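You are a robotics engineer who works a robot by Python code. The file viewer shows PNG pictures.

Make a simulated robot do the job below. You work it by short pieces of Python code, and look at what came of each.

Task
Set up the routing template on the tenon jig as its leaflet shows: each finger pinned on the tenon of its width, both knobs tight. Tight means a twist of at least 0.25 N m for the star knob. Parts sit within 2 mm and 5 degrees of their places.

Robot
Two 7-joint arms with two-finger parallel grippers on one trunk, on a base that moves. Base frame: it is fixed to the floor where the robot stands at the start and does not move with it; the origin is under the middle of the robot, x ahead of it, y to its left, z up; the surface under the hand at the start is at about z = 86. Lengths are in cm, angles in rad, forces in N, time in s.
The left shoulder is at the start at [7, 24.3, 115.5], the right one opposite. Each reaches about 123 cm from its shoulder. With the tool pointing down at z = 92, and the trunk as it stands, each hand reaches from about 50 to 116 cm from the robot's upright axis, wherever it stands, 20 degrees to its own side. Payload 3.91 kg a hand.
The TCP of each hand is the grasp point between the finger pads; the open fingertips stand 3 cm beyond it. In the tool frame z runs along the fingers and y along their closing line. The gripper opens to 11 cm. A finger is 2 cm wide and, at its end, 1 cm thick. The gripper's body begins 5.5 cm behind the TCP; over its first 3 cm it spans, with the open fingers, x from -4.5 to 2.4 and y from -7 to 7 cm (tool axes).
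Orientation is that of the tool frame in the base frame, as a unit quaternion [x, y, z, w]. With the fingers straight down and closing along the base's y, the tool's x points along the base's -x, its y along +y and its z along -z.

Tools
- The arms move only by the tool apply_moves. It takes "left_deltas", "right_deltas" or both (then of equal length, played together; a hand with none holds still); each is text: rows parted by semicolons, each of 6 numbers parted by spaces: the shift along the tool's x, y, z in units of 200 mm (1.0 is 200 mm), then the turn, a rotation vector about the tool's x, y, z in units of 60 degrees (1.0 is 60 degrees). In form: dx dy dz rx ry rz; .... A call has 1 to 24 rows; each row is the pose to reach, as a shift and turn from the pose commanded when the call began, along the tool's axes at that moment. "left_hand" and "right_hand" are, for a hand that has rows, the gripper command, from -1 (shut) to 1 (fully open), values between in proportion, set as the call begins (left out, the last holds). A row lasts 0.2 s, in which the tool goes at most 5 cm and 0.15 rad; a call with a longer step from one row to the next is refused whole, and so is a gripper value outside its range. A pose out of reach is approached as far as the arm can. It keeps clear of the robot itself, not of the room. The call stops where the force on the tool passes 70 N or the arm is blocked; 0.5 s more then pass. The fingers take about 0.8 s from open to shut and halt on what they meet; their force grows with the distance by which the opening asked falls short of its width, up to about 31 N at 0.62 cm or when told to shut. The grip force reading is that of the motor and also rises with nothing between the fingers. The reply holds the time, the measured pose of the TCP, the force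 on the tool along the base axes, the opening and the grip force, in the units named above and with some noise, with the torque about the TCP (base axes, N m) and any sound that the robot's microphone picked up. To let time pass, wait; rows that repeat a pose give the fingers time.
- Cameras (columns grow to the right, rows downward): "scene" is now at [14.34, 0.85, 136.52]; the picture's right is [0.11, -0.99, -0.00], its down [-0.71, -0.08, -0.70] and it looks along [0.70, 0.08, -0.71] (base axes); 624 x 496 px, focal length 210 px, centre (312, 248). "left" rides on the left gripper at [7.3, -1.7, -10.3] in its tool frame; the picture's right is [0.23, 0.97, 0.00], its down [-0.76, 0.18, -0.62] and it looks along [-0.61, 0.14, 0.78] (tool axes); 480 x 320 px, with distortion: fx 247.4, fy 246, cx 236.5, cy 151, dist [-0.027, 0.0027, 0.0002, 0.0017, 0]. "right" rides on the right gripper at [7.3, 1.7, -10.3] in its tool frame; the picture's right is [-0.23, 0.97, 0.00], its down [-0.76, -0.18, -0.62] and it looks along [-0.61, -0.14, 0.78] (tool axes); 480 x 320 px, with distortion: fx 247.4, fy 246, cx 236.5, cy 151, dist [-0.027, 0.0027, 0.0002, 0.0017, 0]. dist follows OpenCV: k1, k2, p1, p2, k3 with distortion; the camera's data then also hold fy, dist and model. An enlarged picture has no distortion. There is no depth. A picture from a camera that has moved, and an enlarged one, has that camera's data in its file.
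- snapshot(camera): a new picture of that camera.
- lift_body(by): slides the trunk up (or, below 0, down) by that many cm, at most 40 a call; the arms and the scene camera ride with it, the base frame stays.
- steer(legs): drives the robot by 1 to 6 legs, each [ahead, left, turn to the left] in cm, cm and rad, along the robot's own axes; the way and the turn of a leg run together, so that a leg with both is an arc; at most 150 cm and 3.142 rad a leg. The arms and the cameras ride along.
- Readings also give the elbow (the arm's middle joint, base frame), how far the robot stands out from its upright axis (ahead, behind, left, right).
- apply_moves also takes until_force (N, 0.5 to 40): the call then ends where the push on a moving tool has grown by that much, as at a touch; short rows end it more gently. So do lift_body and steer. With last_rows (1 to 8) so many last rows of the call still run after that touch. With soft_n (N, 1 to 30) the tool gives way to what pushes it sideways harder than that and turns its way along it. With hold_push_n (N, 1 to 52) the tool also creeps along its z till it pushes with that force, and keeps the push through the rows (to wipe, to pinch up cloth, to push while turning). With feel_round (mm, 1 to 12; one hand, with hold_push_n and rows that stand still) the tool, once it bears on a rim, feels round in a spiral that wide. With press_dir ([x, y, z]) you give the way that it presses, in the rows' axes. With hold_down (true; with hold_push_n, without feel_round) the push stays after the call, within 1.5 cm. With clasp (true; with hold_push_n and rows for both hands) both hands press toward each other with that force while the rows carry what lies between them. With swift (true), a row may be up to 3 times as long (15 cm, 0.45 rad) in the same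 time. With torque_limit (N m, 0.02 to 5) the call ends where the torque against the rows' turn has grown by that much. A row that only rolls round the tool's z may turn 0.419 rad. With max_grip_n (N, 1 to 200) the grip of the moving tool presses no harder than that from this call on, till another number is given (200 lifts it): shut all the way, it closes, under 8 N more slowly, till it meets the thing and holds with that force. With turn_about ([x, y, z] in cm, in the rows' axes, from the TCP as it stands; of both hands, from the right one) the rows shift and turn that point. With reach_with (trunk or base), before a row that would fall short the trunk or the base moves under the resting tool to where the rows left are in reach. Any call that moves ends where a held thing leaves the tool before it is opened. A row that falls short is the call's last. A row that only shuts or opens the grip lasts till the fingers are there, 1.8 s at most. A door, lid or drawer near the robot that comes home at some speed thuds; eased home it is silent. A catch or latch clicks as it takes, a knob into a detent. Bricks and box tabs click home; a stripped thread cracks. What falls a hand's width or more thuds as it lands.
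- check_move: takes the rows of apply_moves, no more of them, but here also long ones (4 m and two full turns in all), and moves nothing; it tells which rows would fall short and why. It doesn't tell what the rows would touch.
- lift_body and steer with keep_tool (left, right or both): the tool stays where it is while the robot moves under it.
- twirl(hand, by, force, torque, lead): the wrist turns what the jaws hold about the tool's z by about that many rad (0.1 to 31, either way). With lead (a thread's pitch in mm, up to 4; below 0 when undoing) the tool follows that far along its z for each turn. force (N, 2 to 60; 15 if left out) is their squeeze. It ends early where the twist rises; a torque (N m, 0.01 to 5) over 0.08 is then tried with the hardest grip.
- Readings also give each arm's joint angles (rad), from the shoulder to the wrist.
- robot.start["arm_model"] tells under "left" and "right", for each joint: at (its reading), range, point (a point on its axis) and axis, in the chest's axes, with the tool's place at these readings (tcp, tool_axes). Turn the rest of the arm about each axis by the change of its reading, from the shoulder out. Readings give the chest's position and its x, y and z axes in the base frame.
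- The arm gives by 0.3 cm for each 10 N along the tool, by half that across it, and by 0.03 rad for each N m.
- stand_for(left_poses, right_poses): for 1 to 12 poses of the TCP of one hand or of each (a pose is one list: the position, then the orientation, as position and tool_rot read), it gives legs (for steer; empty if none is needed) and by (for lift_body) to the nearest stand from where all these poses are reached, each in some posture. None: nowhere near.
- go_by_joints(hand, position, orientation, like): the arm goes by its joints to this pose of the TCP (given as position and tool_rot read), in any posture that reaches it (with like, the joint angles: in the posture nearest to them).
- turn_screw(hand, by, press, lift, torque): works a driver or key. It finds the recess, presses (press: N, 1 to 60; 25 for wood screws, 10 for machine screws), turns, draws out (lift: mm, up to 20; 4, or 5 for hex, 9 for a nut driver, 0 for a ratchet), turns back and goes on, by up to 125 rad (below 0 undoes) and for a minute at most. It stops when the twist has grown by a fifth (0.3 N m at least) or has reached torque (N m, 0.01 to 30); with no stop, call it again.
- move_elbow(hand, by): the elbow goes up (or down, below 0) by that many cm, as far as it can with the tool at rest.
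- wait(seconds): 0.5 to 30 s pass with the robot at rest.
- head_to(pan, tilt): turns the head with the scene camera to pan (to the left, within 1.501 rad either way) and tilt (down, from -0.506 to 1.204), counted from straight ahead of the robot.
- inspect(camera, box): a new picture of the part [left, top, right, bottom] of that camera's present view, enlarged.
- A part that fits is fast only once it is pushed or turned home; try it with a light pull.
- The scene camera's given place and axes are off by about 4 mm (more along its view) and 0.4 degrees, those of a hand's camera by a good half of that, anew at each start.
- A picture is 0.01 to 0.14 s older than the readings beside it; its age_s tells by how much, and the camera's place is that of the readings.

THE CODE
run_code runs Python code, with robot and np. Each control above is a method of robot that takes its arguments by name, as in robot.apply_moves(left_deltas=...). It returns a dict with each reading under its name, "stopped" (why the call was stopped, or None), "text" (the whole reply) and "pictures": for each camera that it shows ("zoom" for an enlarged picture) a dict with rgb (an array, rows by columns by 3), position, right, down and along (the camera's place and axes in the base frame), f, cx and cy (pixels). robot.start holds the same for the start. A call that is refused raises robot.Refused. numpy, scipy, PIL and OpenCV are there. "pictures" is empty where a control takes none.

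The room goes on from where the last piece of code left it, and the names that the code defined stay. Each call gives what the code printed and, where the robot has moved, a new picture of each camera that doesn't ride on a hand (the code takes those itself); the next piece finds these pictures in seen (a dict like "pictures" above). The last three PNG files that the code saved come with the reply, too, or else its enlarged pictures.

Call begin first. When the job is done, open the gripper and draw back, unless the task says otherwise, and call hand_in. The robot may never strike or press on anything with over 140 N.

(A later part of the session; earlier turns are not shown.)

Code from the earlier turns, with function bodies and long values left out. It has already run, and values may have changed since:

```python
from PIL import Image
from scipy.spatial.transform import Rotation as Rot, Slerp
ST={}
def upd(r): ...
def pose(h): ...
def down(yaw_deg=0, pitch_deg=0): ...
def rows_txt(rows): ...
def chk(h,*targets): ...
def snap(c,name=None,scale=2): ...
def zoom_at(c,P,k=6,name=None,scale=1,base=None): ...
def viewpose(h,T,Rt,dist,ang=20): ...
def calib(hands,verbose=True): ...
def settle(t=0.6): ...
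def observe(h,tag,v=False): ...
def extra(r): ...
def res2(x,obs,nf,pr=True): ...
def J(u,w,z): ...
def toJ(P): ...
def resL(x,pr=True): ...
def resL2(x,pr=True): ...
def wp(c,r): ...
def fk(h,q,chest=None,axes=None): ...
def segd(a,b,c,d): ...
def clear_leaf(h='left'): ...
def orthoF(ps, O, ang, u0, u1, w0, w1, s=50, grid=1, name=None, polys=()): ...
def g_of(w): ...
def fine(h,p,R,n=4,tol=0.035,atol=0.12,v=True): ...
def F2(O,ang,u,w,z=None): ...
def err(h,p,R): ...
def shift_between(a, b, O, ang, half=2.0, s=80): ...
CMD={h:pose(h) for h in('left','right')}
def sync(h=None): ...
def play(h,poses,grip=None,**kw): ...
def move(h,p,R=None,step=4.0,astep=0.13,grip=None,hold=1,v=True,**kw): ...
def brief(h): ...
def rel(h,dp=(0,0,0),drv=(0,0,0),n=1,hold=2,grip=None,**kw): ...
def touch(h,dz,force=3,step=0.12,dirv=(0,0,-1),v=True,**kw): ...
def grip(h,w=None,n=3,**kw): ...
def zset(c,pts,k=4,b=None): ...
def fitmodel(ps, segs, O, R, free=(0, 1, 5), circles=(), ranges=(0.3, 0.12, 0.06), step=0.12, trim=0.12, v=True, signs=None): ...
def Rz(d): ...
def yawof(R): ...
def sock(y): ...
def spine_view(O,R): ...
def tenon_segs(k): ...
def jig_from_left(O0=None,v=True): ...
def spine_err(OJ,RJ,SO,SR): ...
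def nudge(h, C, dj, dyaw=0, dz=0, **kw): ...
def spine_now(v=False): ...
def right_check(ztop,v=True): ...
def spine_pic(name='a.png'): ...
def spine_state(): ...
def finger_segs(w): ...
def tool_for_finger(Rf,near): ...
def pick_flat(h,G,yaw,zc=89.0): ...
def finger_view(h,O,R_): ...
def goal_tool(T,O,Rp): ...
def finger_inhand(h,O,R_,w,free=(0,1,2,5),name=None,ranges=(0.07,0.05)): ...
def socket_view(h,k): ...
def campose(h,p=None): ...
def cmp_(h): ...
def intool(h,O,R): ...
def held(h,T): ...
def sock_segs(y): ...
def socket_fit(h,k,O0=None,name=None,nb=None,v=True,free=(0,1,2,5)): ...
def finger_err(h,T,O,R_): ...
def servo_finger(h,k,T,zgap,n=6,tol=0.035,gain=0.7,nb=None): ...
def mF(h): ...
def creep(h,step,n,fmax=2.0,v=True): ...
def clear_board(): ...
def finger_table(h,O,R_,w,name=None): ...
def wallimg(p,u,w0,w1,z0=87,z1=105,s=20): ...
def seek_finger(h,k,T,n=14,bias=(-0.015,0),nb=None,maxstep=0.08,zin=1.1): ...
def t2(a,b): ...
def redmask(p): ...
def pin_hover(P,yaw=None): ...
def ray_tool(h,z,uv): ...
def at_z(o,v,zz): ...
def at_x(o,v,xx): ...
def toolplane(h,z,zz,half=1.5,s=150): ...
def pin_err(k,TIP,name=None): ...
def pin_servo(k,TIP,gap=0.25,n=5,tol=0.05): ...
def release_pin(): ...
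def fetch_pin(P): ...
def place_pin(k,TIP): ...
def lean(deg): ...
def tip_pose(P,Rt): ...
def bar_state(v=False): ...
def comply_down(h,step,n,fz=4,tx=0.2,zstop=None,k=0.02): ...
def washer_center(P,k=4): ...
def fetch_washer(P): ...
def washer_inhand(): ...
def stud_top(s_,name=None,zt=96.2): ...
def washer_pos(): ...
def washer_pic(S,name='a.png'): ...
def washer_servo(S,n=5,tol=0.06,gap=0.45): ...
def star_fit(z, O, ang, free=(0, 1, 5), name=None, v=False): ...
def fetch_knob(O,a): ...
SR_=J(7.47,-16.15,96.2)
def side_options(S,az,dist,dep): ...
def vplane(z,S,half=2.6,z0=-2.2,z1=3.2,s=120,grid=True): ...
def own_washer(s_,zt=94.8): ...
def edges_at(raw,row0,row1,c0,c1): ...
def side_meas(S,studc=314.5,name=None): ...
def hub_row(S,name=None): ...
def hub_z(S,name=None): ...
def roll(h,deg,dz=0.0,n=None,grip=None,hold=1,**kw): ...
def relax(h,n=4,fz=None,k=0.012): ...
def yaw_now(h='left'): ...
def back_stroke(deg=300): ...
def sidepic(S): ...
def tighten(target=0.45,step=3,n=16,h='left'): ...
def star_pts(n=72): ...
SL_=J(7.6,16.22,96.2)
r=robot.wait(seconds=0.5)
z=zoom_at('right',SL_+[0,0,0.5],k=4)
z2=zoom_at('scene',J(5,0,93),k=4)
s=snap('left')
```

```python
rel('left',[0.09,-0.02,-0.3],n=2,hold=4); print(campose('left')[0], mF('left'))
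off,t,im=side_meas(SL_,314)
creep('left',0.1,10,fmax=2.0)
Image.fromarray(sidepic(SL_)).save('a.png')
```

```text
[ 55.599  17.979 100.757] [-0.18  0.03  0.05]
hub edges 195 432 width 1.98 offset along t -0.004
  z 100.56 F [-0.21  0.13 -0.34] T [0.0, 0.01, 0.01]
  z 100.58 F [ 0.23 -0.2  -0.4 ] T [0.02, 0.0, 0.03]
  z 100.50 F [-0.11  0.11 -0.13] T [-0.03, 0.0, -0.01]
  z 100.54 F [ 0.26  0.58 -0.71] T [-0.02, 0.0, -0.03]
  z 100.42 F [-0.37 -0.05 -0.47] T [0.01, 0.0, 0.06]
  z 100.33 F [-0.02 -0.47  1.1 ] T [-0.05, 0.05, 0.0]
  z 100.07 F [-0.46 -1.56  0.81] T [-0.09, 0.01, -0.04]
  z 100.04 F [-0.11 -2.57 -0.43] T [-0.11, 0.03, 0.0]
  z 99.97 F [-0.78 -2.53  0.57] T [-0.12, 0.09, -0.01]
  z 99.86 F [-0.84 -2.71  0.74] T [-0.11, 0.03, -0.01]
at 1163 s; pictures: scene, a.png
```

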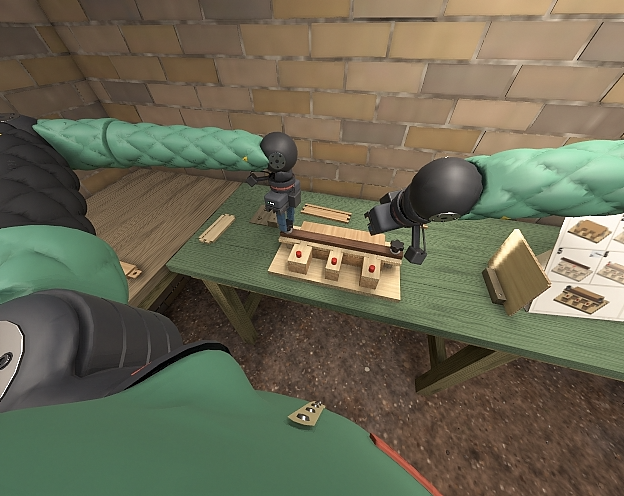

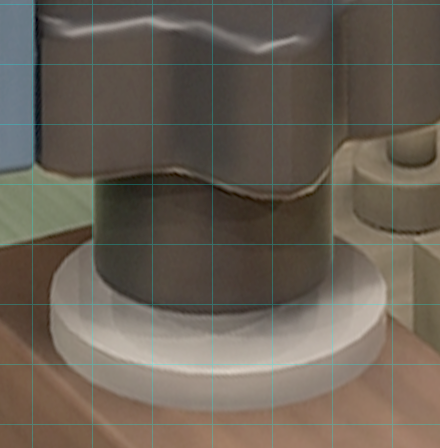

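```python
relax('left',n=3,k=0.02)
creep('left',0.08,6,fmax=2.0)
Image.fromarray(sidepic(SL_)).save('a.png')
```

```text
F [-0.75 -3.23  0.58] T [-0.15, 0.04, 0.01] [55.529 18.007 99.852]
   F [-0.72 -2.87  0.36] T [-0.11, 0.04, 0.0] [55.529 18.007 99.843]
   F [-1.01 -3.03  0.51] T [-0.17, 0.05, -0.04] [55.64  17.96  99.842]
  z 99.77 F [ 0.5   1.94 -0.34] T [0.08, -0.05, -0.01]
  z 99.74 F [-0.09 -0.48 -0.92] T [0.09, -0.02, 0.04]
  z 99.74 F [-0.09 -1.64 -1.23] T [0.1, 0.0, -0.01]
  z 99.73 F [-1.95  0.44  2.01] T [0.08, 0.05, -0.01]
at 1171 s; pictures: scene, a.png
```

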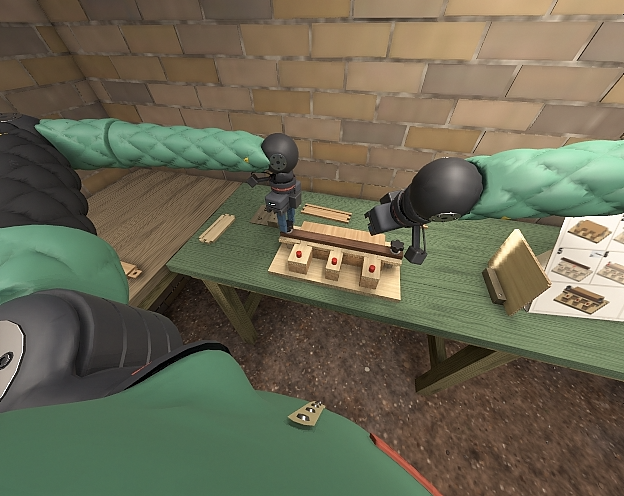

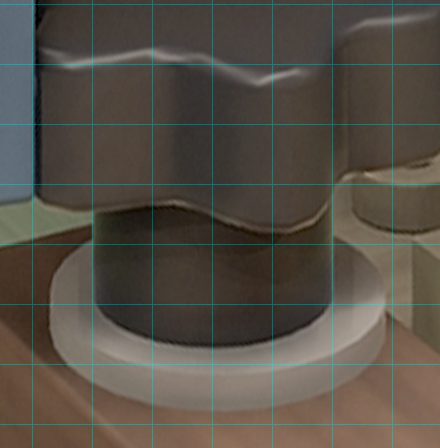

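```python
print(robot.start['arm_model']['right'])
print(pose('right')[0], ST['right_joint angles'] if 'right_joint angles' in ST else [k for k in ST])
for yw in (8.8,68.8,-51.2,128.8,-111.2):
    print(yw, chk('right',(np.array([56,-12,112.]),down(30,-15)),(np.array([61.8,-13.95,108]),down(yw if abs(yw)<100 else yw/2)),(np.array([61.8,-13.95,104]),down(yw)),(np.array([61.8,-13.95,99.2]),down(yw))))
```

```text
{'at': [1.5886, 1.06308, -1.07739, 2.0464, -1.31982, 2.01097, -2.10068], 'range': [[-1.15192, 2.96706], [-0.40143, 2.56563], [-2.56563, 2.56563], [0.03491, 2.51327], [-2.86234, 2.86234], [-2.00713, 2.00713], [-3.00197, 3.00197]], 'point': [[6.02, -15.51, 0.14], [6.02, -24.18, 0.14], [13.9, -38.35, 0.36], [35.11, -69.85, 2.7], [45.19, -59.53, 10.49], [60.48, -33.01, 25.17], [60.57, -33.02, 19.68]], 'axis': [[0.0, -1.0, 0.0006], [0.0263, -0.0006, -0.9997], [0.4859, -0.8739, 0.0134], [-0.437, -0.2297, 0.8696], [0.4504, 0.781, 0.4326], [-0.8627, 0.5055, -0.0144], [0.0161, -0.0011, -0.9999]], 'slides': [False, False, False, False, False, False, False], 'tcp': [60.79, -33.03, 6.18], 'tool_axes': [[-0.9999, 0.0001, -0.0161], [0.0001, 1.0, -0.0011], [0.0161, -0.0011, -0.9999]]}
[ 54.5   -7.99 107.28] [1.906, 0.557, -1.761, 2.416, -1.979, 1.086, -1.915]
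8.8 every row is in reach
68.8 every row is in reach
-51.2 every row is in reach
128.8 right hand would fall short: row 3, 4 (row 3: joint 7 at its end (1 is at the shoulder); short by 3.0 cm and 0.838 rad; another posture of the arm reaches the last pose; with reach_with the robot looks for a place from which the rows are in reach)
-111.2 every row is in reach
at 1171 s; pictures: scene
```

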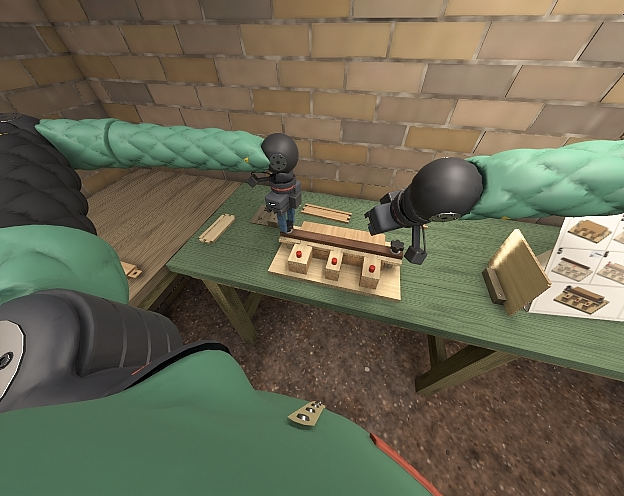

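```python
move('right',np.array([56,-12,112.]),down(20,-10),grip=g_of(5.5)); print(clear_leaf('right'))
move('right',np.array([61.8,-13.95,108.]),down(-45)); print(clear_leaf('right'))
move('right',np.array([61.8,-13.95,104.]),down(-111.2),hold=3); print(clear_leaf('right'),ST['right_joint angles'],ST['right_elbow'])
print(campose('right')[0],yaw_now('right'))
z=zoom_at('right',[SR_[0],SR_[1],97.6],k=3.5)
O,a,im=star_fit(z,[SR_[0],SR_[1],97.6],68.8,name='a.png'); print(O,a,SR_)
snap('right','b.png')
print(brief('left'))
```

```text
right p=[ 55.88 -11.96 112.04] rpy=[  0.09 -10.03  20.11] F=[0.0, 0.9, -1.0] T=[0.02, 0.05, 0.0] w=5.53 g=0.1
32.0
right p=[ 61.77 -13.97 107.84] rpy=[ -0.12  -0.3  -44.92] F=[-0.1, 0.0, -0.3] T=[-0.01, 0.0, 0.03] w=5.53 g=0.2
27.5
right p=[ 61.87 -13.85 104.09] rpy=[   0.06    0.09 -111.19] F=[0.2, 0.1, -0.4] T=[0.02, 0.03, 0.02] w=5.53 g=0.1
27.2 [2.066, 0.476, -2.002, 2.108, -1.281, 1.197, 0.274] [52.85, -60.59, 140.43]
[ 61.691 -13.875 104.05 ] -111.17509467380836
[ 61.737 -13.82   97.6  ] 68.91545525725476 [ 61.793 -13.79   96.2  ]
left p=[55.54 17.87 99.88] rpy=[ -0.     0.32 -90.16] F=[-3.0, 1.7, 2.4] T=[0.07, 0.03, 0.02] w=3.49 g=28.9
at 1177 s; pictures: scene, a.png, b.png
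```

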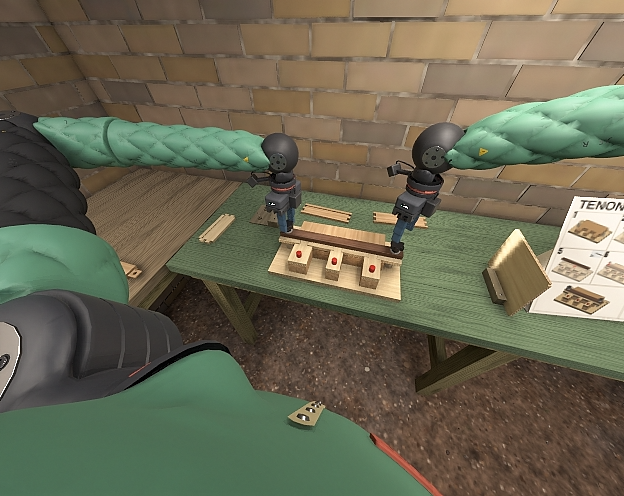

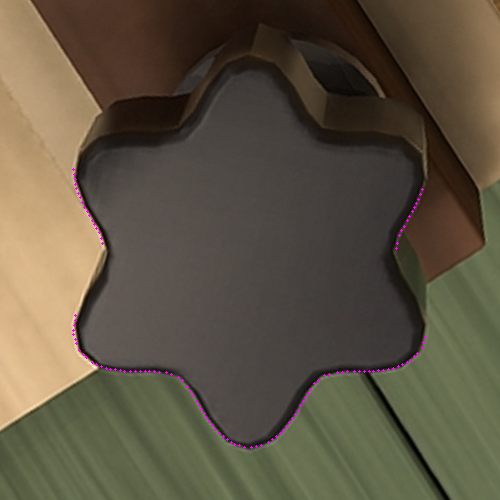

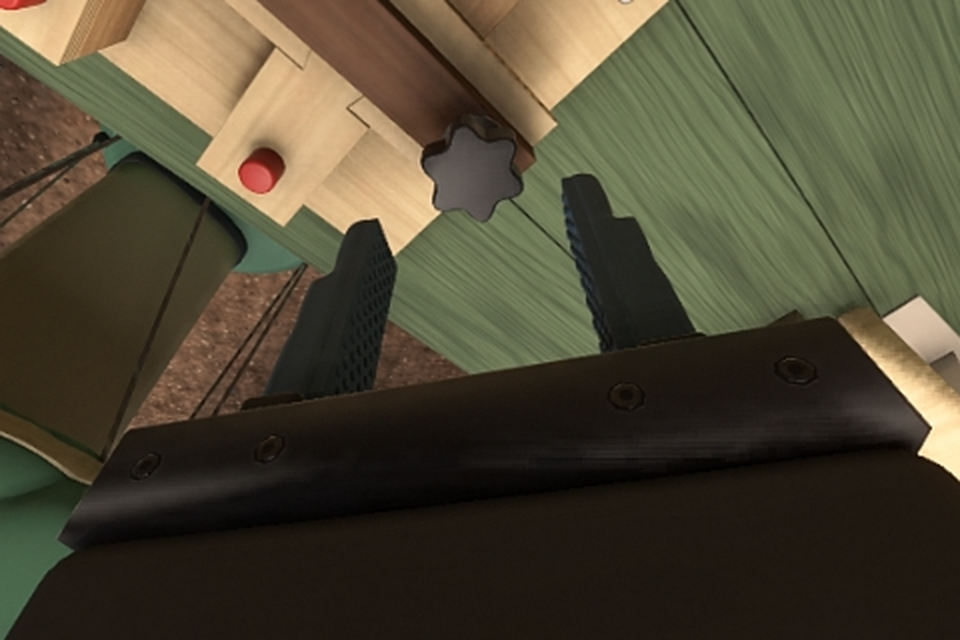

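```python
p0=CMD['right'][0]; cp=campose('right')[0]
move('right',p0+np.array([61.75,-13.82,99.2])-cp,down(-111.15),step=1.0,hold=3,until_force=6)
print(campose('right')[0])
z=zoom_at('right',[SR_[0],SR_[1],97.6],k=3)
O,a,im=star_fit(z,[SR_[0],SR_[1],97.6],68.8,name='a.png'); print(O,a,campose('right')[0])
snap('right','b.png')
```

```text
right p=[ 61.83 -13.84  99.18] rpy=[   0.06    0.09 -111.03] F=[-0.6, 0.0, 0.1] T=[-0.02, 0.02, 0.01] w=5.53 g=0.0
[ 61.688 -13.92   99.294]
[ 61.681 -14.048  97.6  ] 69.18874962847396 [ 61.688 -13.92   99.294]
at 1180 s; pictures: scene, a.png, b.png
```

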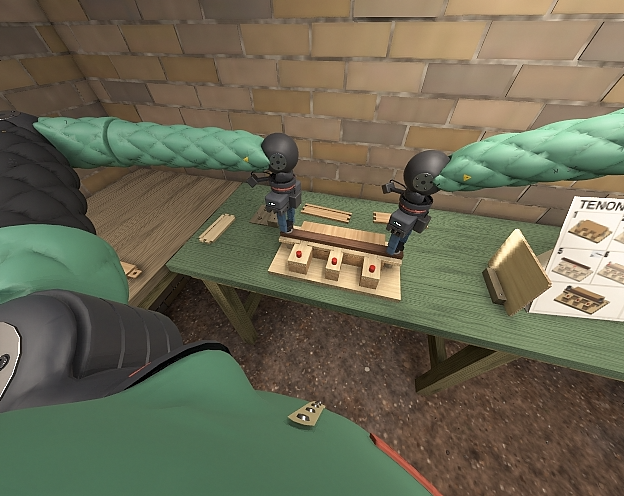

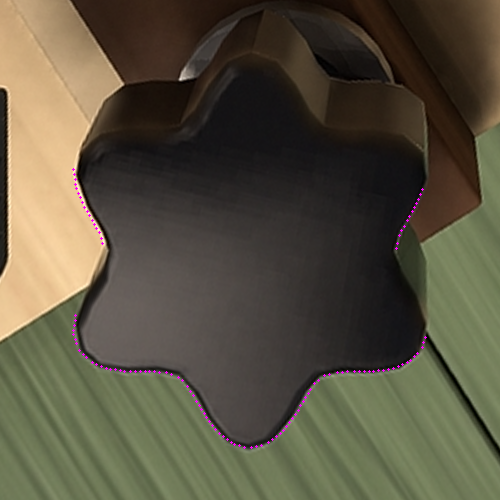

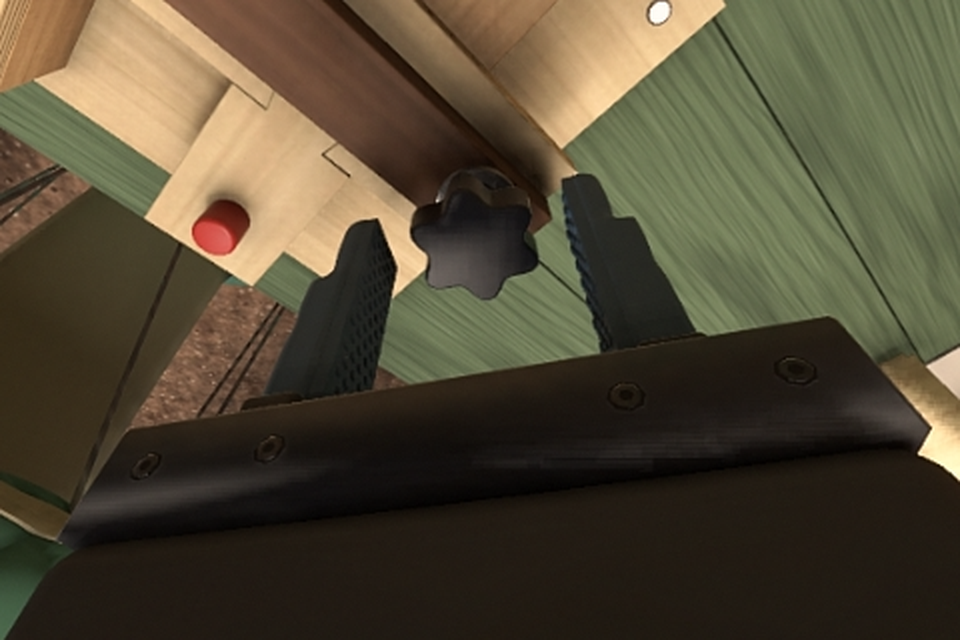

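```python
grip('right',None,n=5,max_grip_n=200)
relax('right',n=4,k=0.015,fz=0)
print(brief('right'),brief('left'))
z2=zoom_at('scene',J(5,6,93),k=6,name='a.png')
```

```text
grip right p=[ 61.76 -13.95  99.12] rpy=[   0.09   -0.06 -111.03] F=[-1.2, -3.6, 2.2] T=[0.16, -0.17, 0.01] w=3.46 g=31.2 []
   F [-0.25 -3.57  1.04] T [-0.04, 0.03, -0.01] [ 61.731 -13.822  99.266]
   F [-0.68 -3.73  1.45] T [-0.08, 0.02, -0.01] [ 61.733 -13.818  99.268]
   F [ 2.83 -1.23 -0.06] T [-0.04, -0.12, 0.0] [ 61.731 -13.82   99.267]
   F [-0.83 -2.8   0.24] T [-0.06, -0.12, -0.01] [ 61.734 -13.809  99.271]
right p=[ 61.76 -13.94  99.11] rpy=[   0.25   -0.03 -111.19] F=[-2.4, 3.0, 0.7] T=[0.04, -0.23, -0.06] w=3.46 g=30.8 left p=[55.53 17.87 99.88] rpy=[ -0.     0.16 -90.16] F=[-1.6, 1.2, 3.4] T=[0.08, -0.01, 0.01] w=3.49 g=29.1
at 1187 s; pictures: scene, a.png
```

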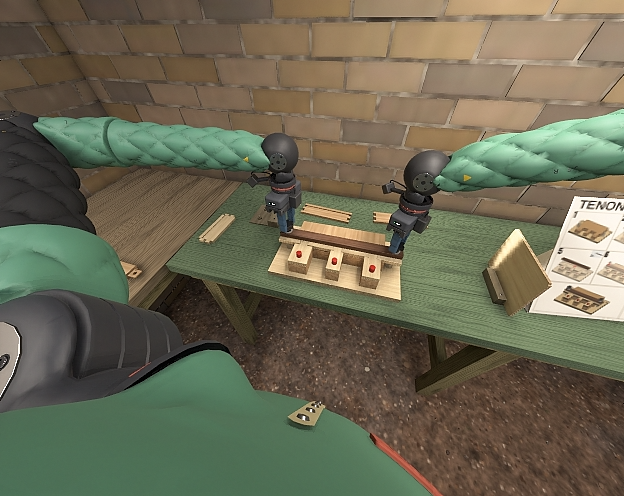

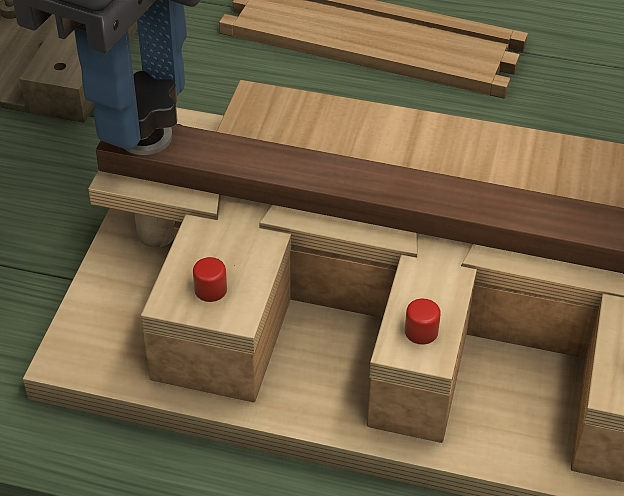

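```python
def turn_steps(h,step,n,tmax=1.2):
    for i in range(n):
        rows=[[0,0,0,0,0,step/60*t] for t in (.5,1,1,1)]
        r=upd(robot.apply_moves(**{h+'_deltas':rows_txt(rows)})); p0,R0=CMD[h]; CMD[h]=(p0,R0*Rot.from_euler('z',step,degrees=True))
        T=ST[h+'_wrist_torque']; print('yaw %.1f'%yaw_now(h),'T',T,'F',mF(h),'w',ST[h+'_gripper_width'],'other F',mF('left' if h=='right' else 'right'),extra(r))
        if abs(T[2])>=tmax or r['stopped']: return False
    return True
turn_steps('right',-3,5)
z2=zoom_at('scene',J(5,6,93),k=6,name='a.png')
```

```text
yaw -108.5 T [-0.05, -0.06, -0.11] F [-4.52  4.87 -0.11] w 3.46 other F [-2.95  0.58  2.56] []
yaw -105.3 T [0.13, -0.05, -0.16] F [-4.11  4.9  -0.31] w 3.46 other F [-3.01  0.61  2.42] []
yaw -102.4 T [0.0, -0.26, -0.06] F [-0.32  3.89  0.15] w 3.46 other F [-3.82  1.75  2.64] []
yaw -99.3 T [0.04, -0.31, -0.08] F [-1.22  7.36 -0.07] w 3.46 other F [-2.96 -0.02  2.62] []
yaw -96.4 T [0.01, -0.07, -0.14] F [ 0.17  9.22 -2.09] w 3.46 other F [-3.29  0.61  2.35] []
at 1194 s; pictures: scene, a.png
```

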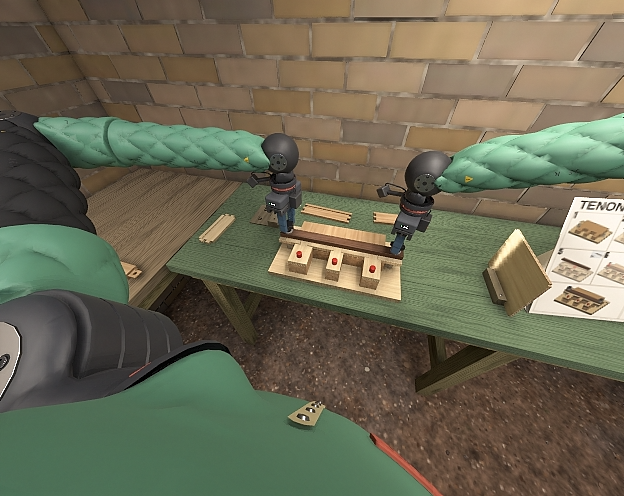

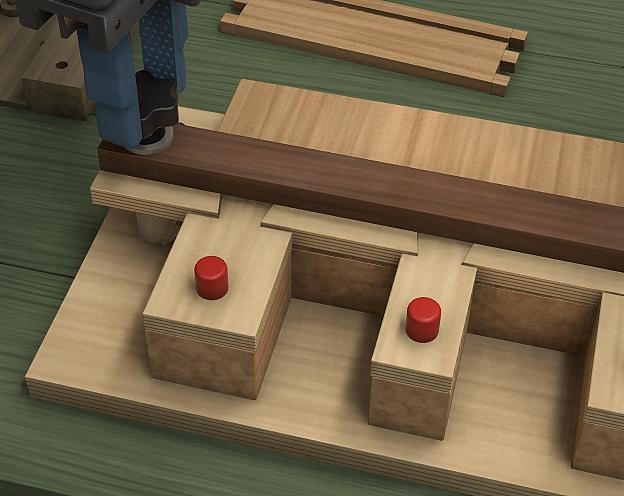

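```python
relax('right',n=4,k=0.012,fz=0)
for j in range(3):
    turn_steps('right',-10,3)
    relax('right',n=2,k=0.012,fz=0)
z2=zoom_at('scene',J(5,6,93),k=6,name='a.png')
```

```text
F [-0.29  8.52 -2.46] T [0.0, -0.09, -0.06] [ 61.649 -13.822  99.145]
   F [ 0.1   8.22 -0.5 ] T [0.03, -0.04, -0.03] [ 61.595 -13.902  99.239]
   F [-1.68  3.38 -2.61] T [0.05, -0.12, -0.02] [ 61.591 -13.895  99.242]
   F [-1.42 -2.52 -0.28] T [0.01, -0.07, -0.02] [ 61.592 -13.891  99.236]
yaw -86.2 T [0.04, 0.02, -0.15] F [-2.71 -2.9   0.02] w 3.46 other F [-2.54  1.48  1.54] []
yaw -76.4 T [0.06, 0.02, -0.16] F [-5.48 -4.42  0.13] w 3.46 other F [-2.55  2.32  1.48] []
yaw -66.3 T [0.06, -0.05, -0.08] F [-5.28 -5.28  0.18] w 3.46 other F [-2.83  2.18  1.61] []
   F [-5.51 -5.4   0.24] T [0.08, -0.07, -0.09] [ 61.722 -13.823  99.262]
   F [-5.32 -5.17  0.29] T [0.05, -0.03, -0.03] [ 61.726 -13.815  99.263]
yaw -56.2 T [0.07, 0.01, -0.1] F [-3.4  -0.57  2.16] w 3.46 other F [-2.87  1.19  2.35] []
yaw -46.3 T [0.06, -0.02, -0.06] F [0.52 2.47 2.56] w 3.46 other F [-3.5   0.74  2.  ] []
yaw -36.1 T [0.01, 0.03, -0.08] F [0.13 2.04 2.49] w 3.46 other F [-3.58  1.14  1.83] []
   F [0.25 2.05 2.28] T [-0.01, -0.01, -0.02] [ 61.711 -13.857  99.2  ]
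   F [0.52 2.18 2.75] T [-0.03, 0.05, -0.01] [ 61.711 -13.857  99.2  ]
yaw -26.3 T [0.07, -0.04, -0.07] F [-2.1  -2.29  0.01] w 3.46 other F [-4.13  1.85  1.88] []
yaw -16.0 T [0.03, -0.01, -0.07] F [-1.66 -1.39  0.05] w 3.46 other F [-2.96  1.45  1.88] []
yaw -6.2 T [0.01, -0.08, -0.07] F [-1.55 -2.23 -0.04] w 3.46 other F [-3.44  1.31  2.11] []
   F [-1.35 -2.25 -0.32] T [0.07, -0.01, -0.06] [ 61.752 -13.903  99.197]
   F [-2.7   0.9   0.12] T [0.02, 0.02, -0.04] [ 61.752 -13.904  99.204]
at 1215 s; pictures: scene, a.png
```

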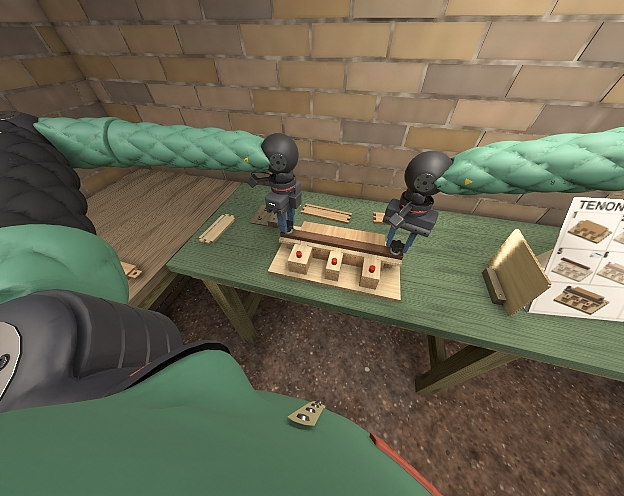

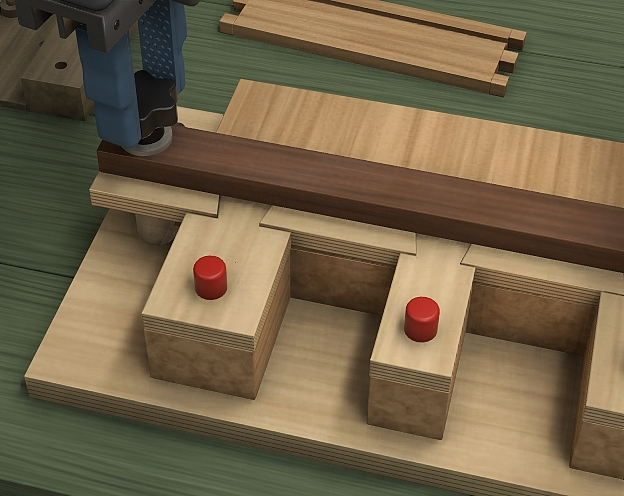

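```python
for j in range(2):
    turn_steps('right',-12.5,3)
    relax('right',n=2,k=0.012,fz=0)
z2=zoom_at('scene',J(5,6,93),k=6,name='a.png')
z2=zoom_at('scene',J(5,-9,93),k=6,name='b.png')
snap('right','c.png')
print(ST['right_joint angles'])
```

```text
yaw 6.3 T [0.07, -0.08, -0.08] F [-1.8  -2.43  0.29] w 3.46 other F [-3.51  1.74  1.93] []
yaw 18.8 T [0.02, 0.03, -0.1] F [-0.58 -5.68  0.17] w 3.46 other F [-3.48  2.84  2.02] []
yaw 31.3 T [0.07, -0.09, -0.04] F [ 0.61 -7.28  0.36] w 3.46 other F [-3.52  2.23  2.38] []
   F [ 0.18 -6.95  0.32] T [0.03, -0.04, -0.06] [ 61.609 -13.916  99.078]
   F [ 2.51 -1.63  0.04] T [0.05, 0.0, 0.01] [ 61.61  -13.927  99.08 ]
yaw 43.7 T [-0.11, 0.22, -0.02] F [ 0.16 -3.42  0.14] w 3.46 other F [-3.79  1.91  1.96] []
yaw 56.4 T [0.08, 0.02, -0.08] F [ 2.64 -1.38 -2.54] w 3.46 other F [-3.69  1.32  2.32] []
yaw 68.9 T [-0.12, 0.24, -0.09] F [ 3.36 -0.99  0.55] w 3.46 other F [-2.88  1.17  2.47] []
   F [ 3.89 -1.32  0.16] T [-0.11, 0.24, -0.05] [ 61.638 -13.862  99.275]
   F [ 2.49  2.15 -0.06] T [-0.09, 0.25, -0.04] [ 61.635 -13.863  99.269]
[1.854, 0.518, -1.869, 2.112, -1.44, 1.312, -2.812]
at 1225 s; pictures: scene, a.png, b.png, c.png
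```

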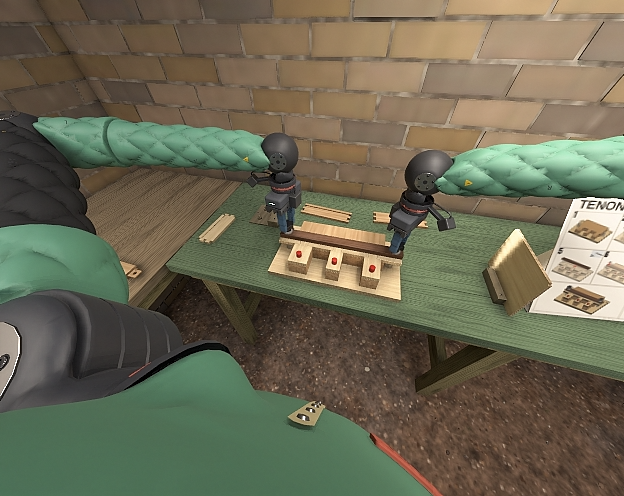

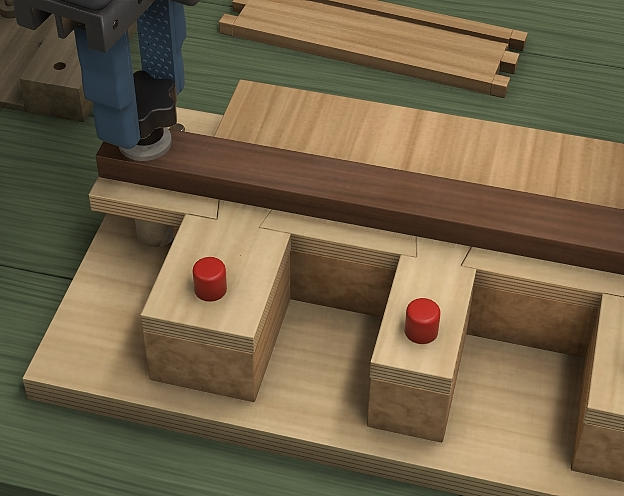

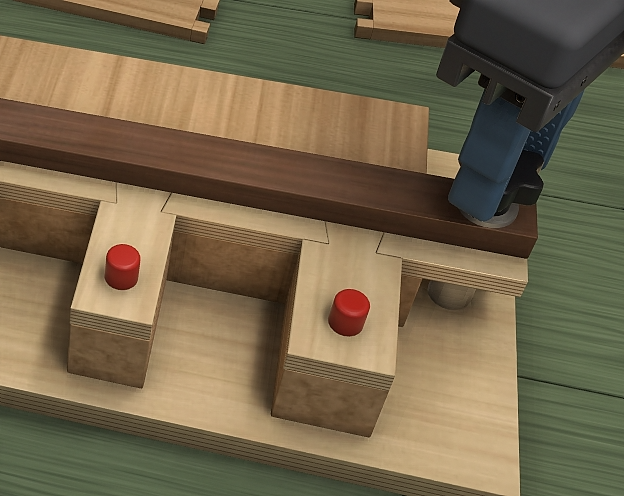

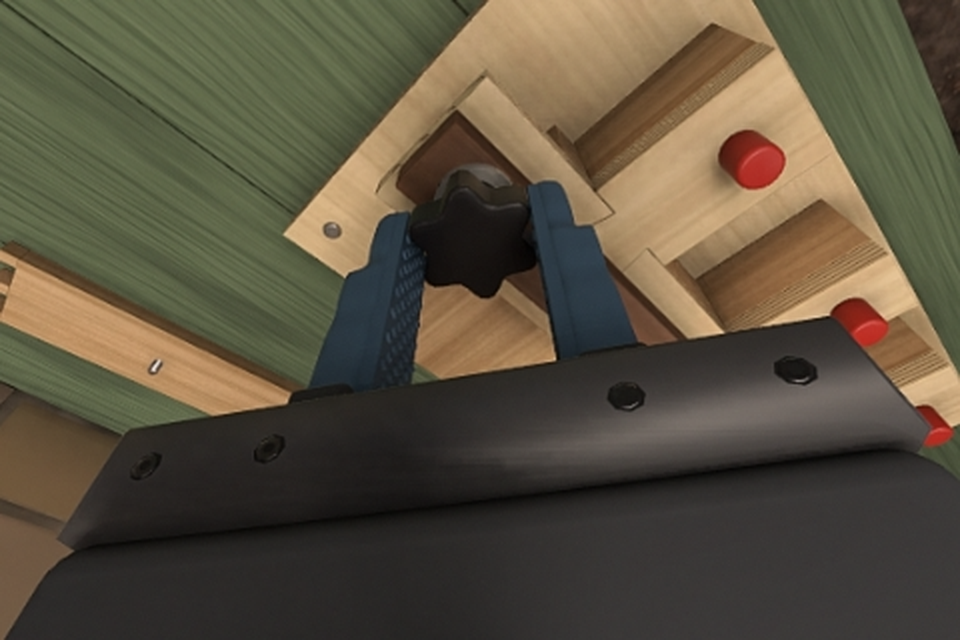

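```python
grip('right',5.2,n=4)
relax('left',n=3,k=0.015,fz=2)
z0=campose('left')[0][2]; print(z0)
roll('left',300,hold_push_n=4,torque_limit=0.15,n=23)
print(ST['left_joint angles'])
z2=zoom_at('scene',J(5,10,93),k=6,name='a.png'); snap('left','b.png')
```

```text
grip right p=[ 61.77 -14.07  99.32] rpy=[ 0.38  0.15 68.97] F=[0.3, -0.5, 0.0] T=[0.02, 0.01, 0.01] w=5.20 g=0.1 []
   F [-3.27  1.41  2.55] T [0.03, 0.02, -0.03] [55.506 17.957 99.728]
   F [-0.13  3.    2.3 ] T [0.06, 0.01, -0.01] [55.499 17.954 99.735]
   F [ 2.78 -0.29  1.84] T [0.02, -0.01, -0.02] [55.488 17.96  99.736]
99.72791493441875
left p=[55.57 17.92 99.62] rpy=[ -0.17   0.19 -29.91] F=[-1.3, 1.7, 3.4] T=[0.06, 0.04, 0.06] w=3.49 g=29.3 camz 99.62 []
[1.611, 1.267, -1.593, 2.36, -1.557, 1.574, -2.566]
at 1235 s; pictures: scene, a.png, b.png
```

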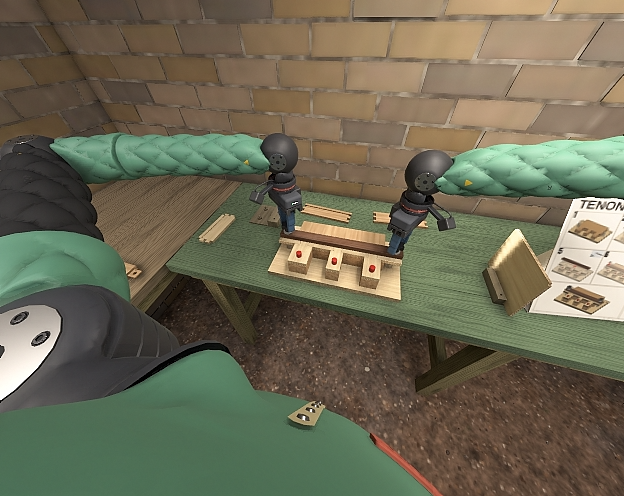

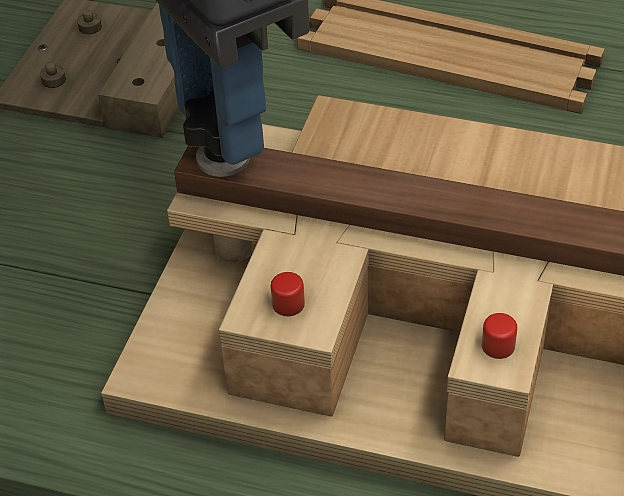

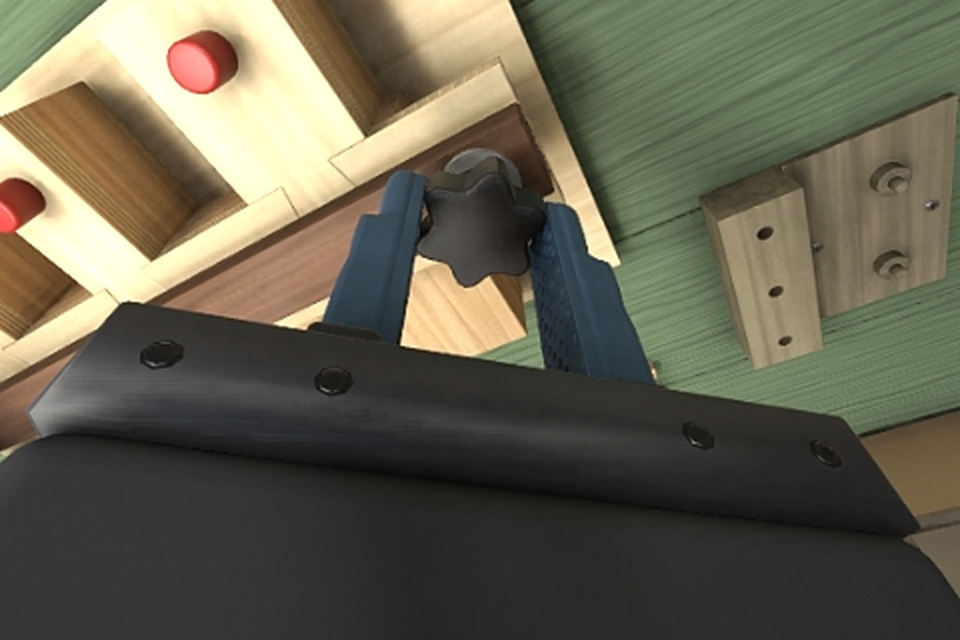

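```python
for i in range(4):
    rel('left',[0,0,0.08],hold=4); F=mF('left'); print(campose('left')[0],F)
    if F[2]<-2.5: break
relax('left',n=3,fz=0.5,k=0.015)
```

```text
[55.687 18.039 99.625] [-2.63  2.56 -0.53]
[55.686 18.039 99.625] [-2.02  2.46 -0.77]
[55.675 18.035 99.62 ] [ 0.87  3.66 -3.64]
   F [ 0.87  3.76 -3.33] T [0.03, -0.01, 0.03] [55.676 18.036 99.62 ]
   F [2.68 0.78 2.22] T [0.0, -0.01, 0.02] [55.675 18.036 99.618]
   F [-2.08  1.63 -0.61] T [0.0, 0.01, -0.09] [55.688 18.036 99.624]
at 1242 s; pictures: scene
```

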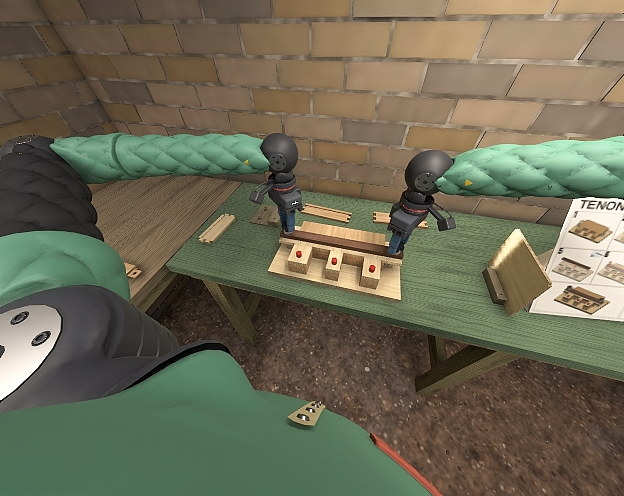

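```python
for k in range(2):
    back_stroke(); relax('left',n=2,fz=0.5)
    r=roll('left',300,hold_push_n=2,torque_limit=0.15,n=23)
    if r['stopped']: break
z2=zoom_at('scene',J(5,10,93),k=6,name='a.png'); z2=zoom_at('scene',J(5,-9,93),k=6,name='b.png')
```

```text
left p=[55.64 17.82 99.73] rpy=[ -0.32   0.16 -90.  ] F=[-0.6, 0.1, -0.1] T=[0.02, 0.0, -0.01] w=4.98 g=0.0 camz 99.63 []
regrip left p=[55.62 17.93 99.73] rpy=[  0.     0.32 -90.  ] F=[-3.1, 0.2, 1.8] T=[0.05, -0.04, -0.01] w=3.48 g=31.2
   F [-3.09  1.66  1.66] T [0.03, 0.02, -0.01] [55.694 17.99  99.599]
   F [-1.08 -2.36  2.61] T [0.02, 0.0, -0.02] [55.69  18.005 99.6  ]
left p=[55.6  17.87 99.56] rpy=[  0.05   0.25 -30.13] F=[-0.3, -3.1, 1.8] T=[0.11, -0.04, 0.04] w=3.48 g=30.7 camz 99.58 []
left p=[55.64 18.05 99.53] rpy=[  0.08  -0.08 -89.84] F=[-1.3, 0.0, -0.2] T=[0.04, -0.01, 0.0] w=4.97 g=0.1 camz 99.40 []
regrip left p=[55.47 18.01 99.52] rpy=[  0.08  -0.08 -89.84] F=[0.8, 2.7, -0.4] T=[0.03, -0.04, -0.02] w=3.50 g=31.0
   F [ 0.73  3.14 -0.2 ] T [0.05, -0.07, 0.01] [55.529 18.092 99.468]
   F [-1.98  1.59 -0.21] T [0.04, 0.0, 0.01] [55.535 18.097 99.47 ]
left p=[55.41 18.   99.32] rpy=[ -0.39   0.13 -30.02] F=[-3.6, -1.8, 0.4] T=[-0.05, 0.21, 0.02] w=3.50 g=30.7 camz 99.19 []
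at 1270 s; pictures: scene, a.png, b.png
```

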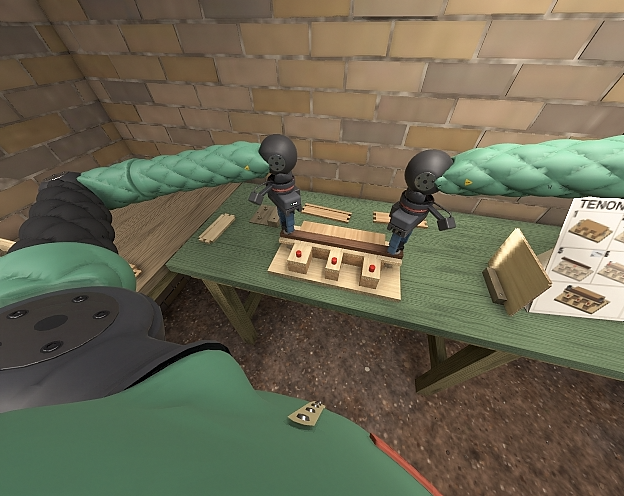

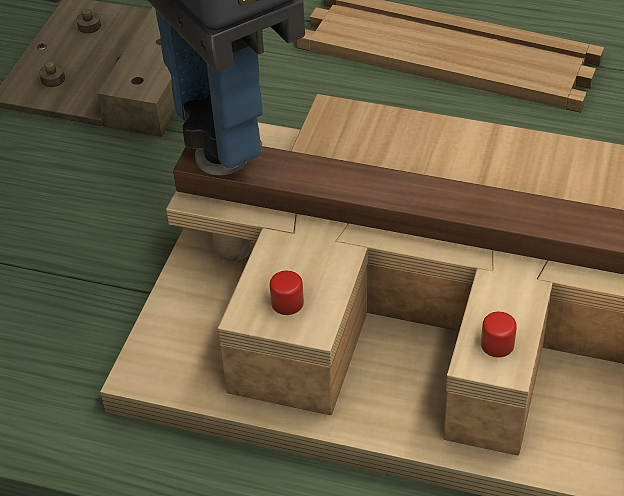

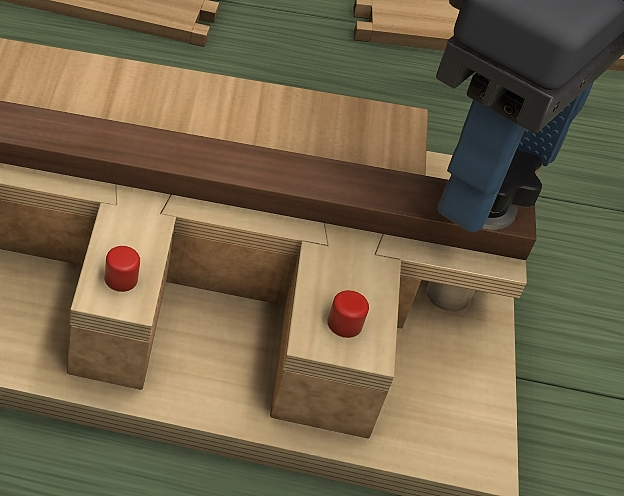

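```python
print(ST['left_elbow'],ST['left_joint angles'],ST['chest position'])
back_stroke(); relax('left',n=3,fz=0.5)
print(ST['left_elbow'],ST['left_joint angles'])
r=roll('left',300,hold_push_n=2,torque_limit=0.12,n=23)
print(ST['left_elbow'],ST['left_joint angles'])
z2=zoom_at('scene',J(5,10,93),k=6,name='a.png'); z2=zoom_at('scene',J(5,-9,93),k=6,name='b.png')
```

```text
[28.57, 59.84, 111.35] [1.138, 1.237, -1.072, 2.361, -1.609, 1.728, -2.571] [2.5, -13.99, 118.12]
left p=[55.54 18.06 99.44] rpy=[ -0.24  -0.08 -89.68] F=[-0.5, 0.6, 0.3] T=[0.04, -0.03, 0.03] w=5.00 g=0.1 camz 99.23 []
regrip left p=[55.53 18.03 99.37] rpy=[  0.32   0.16 -89.84] F=[3.4, -2.8, 0.7] T=[0.01, -0.04, -0.02] w=3.49 g=30.8
   F [ 3.03 -2.71  0.25] T [0.02, -0.05, 0.0] [55.574 17.978 99.178]
   F [-2.35  0.84  0.19] T [0.03, -0.05, -0.02] [55.587 17.97  99.185]
   F [-2.87  1.53 -0.29] T [0.05, -0.06, -0.03] [55.585 17.971 99.184]
[28.88, 59.54, 109.91] [1.098, 1.225, -1.018, 2.363, -1.62, 1.752, 2.669]
left p=[55.44 17.91 99.08] rpy=[  0.05   0.25 -30.02] F=[-0.3, -2.3, 2.3] T=[0.06, -0.04, 0.06] w=3.49 g=30.8 camz 99.13 []
[28.88, 59.41, 108.9] [1.059, 1.216, -0.977, 2.361, -1.621, 1.772, -2.573]
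at 1285 s; pictures: scene, a.png, b.png
```

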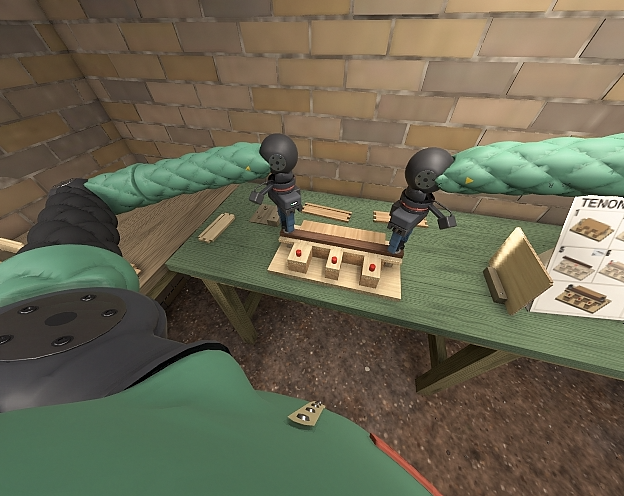

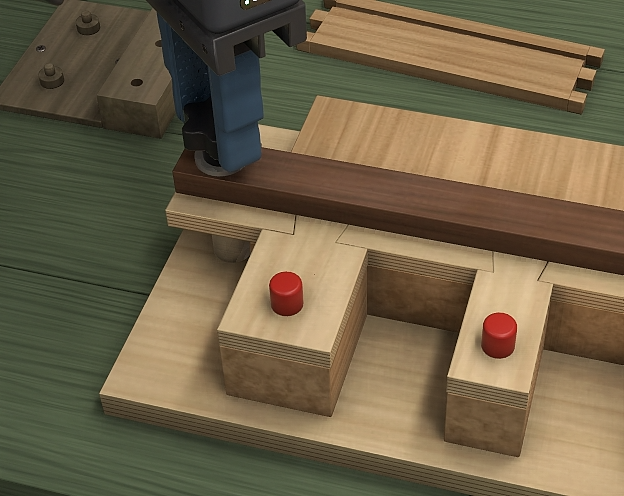

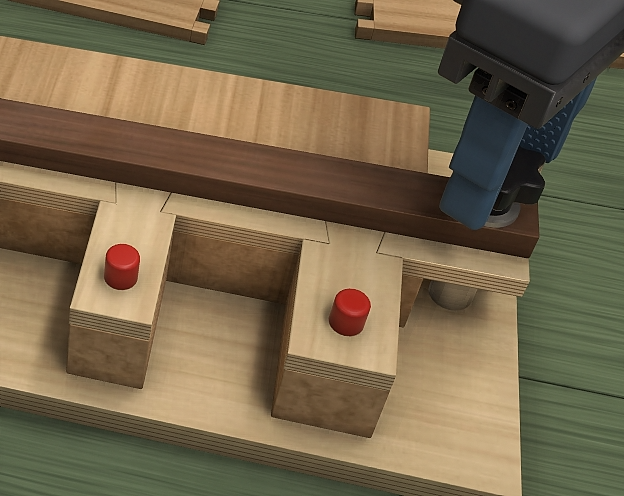

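```python
rel('left',hold=3,grip=g_of(5.2))
r=upd(robot.move_elbow(hand='left',by=10)); print(ST['left_elbow'],brief('left'),extra(r))
roll('left',-300,n=16,hold=2); rel('left',hold=4,grip=-1); print('regrip',brief('left'))
relax('left',n=3,fz=0.5)
r=roll('left',300,hold_push_n=2,torque_limit=0.12,n=23)
print(ST['left_elbow'],ST['left_joint angles'])
z2=zoom_at('scene',J(5,10,93),k=6,name='a.png'); z2=zoom_at('scene',J(5,-9,93),k=6,name='b.png')
```

```text
[28.88, 60.28, 113.82] left p=[55.62 17.98 99.04] rpy=[ -0.06   0.22 -30.02] F=[-0.2, -0.4, -0.5] T=[-0.03, -0.03, 0.03] w=5.17 g=0.1 []
left p=[55.65 18.   99.01] rpy=[  0.08   0.08 -90.  ] F=[0.4, 0.0, 1.5] T=[-0.01, -0.02, -0.01] w=5.17 g=0.0 camz 98.92 []
regrip left p=[55.61 17.98 99.06] rpy=[  0.   0. -90.] F=[-1.3, -3.0, 1.9] T=[0.02, 0.01, 0.04] w=3.48 g=31.1
   F [-1.49 -2.97  1.76] T [0.05, -0.03, 0.0] [55.438 18.027 98.879]
   F [-2.92  0.31 -0.16] T [0.01, -0.04, -0.01] [55.435 18.02  98.876]
   F [-1.32 -2.51  1.61] T [0.07, -0.05, 0.01] [55.435 18.026 98.879]
left p=[55.54 17.94 99.08] rpy=[-0.19  0.12 65.76] F=[0.1, -2.1, 0.0] T=[0.06, -0.03, -0.06] w=3.48 g=30.8 STOP: stopped in row 17 (left hand): the torque grew by the amount asked; the commanded pose is  camz 99.00 ['stopped in row 17 (left hand): the torque grew by the amount asked; the commanded pose is now the measured one']
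[28.58, 60.11, 112.25] [1.203, 1.246, -1.15, 2.363, -1.611, 1.696, -0.894]
at 1302 s; pictures: scene, a.png, b.png
```

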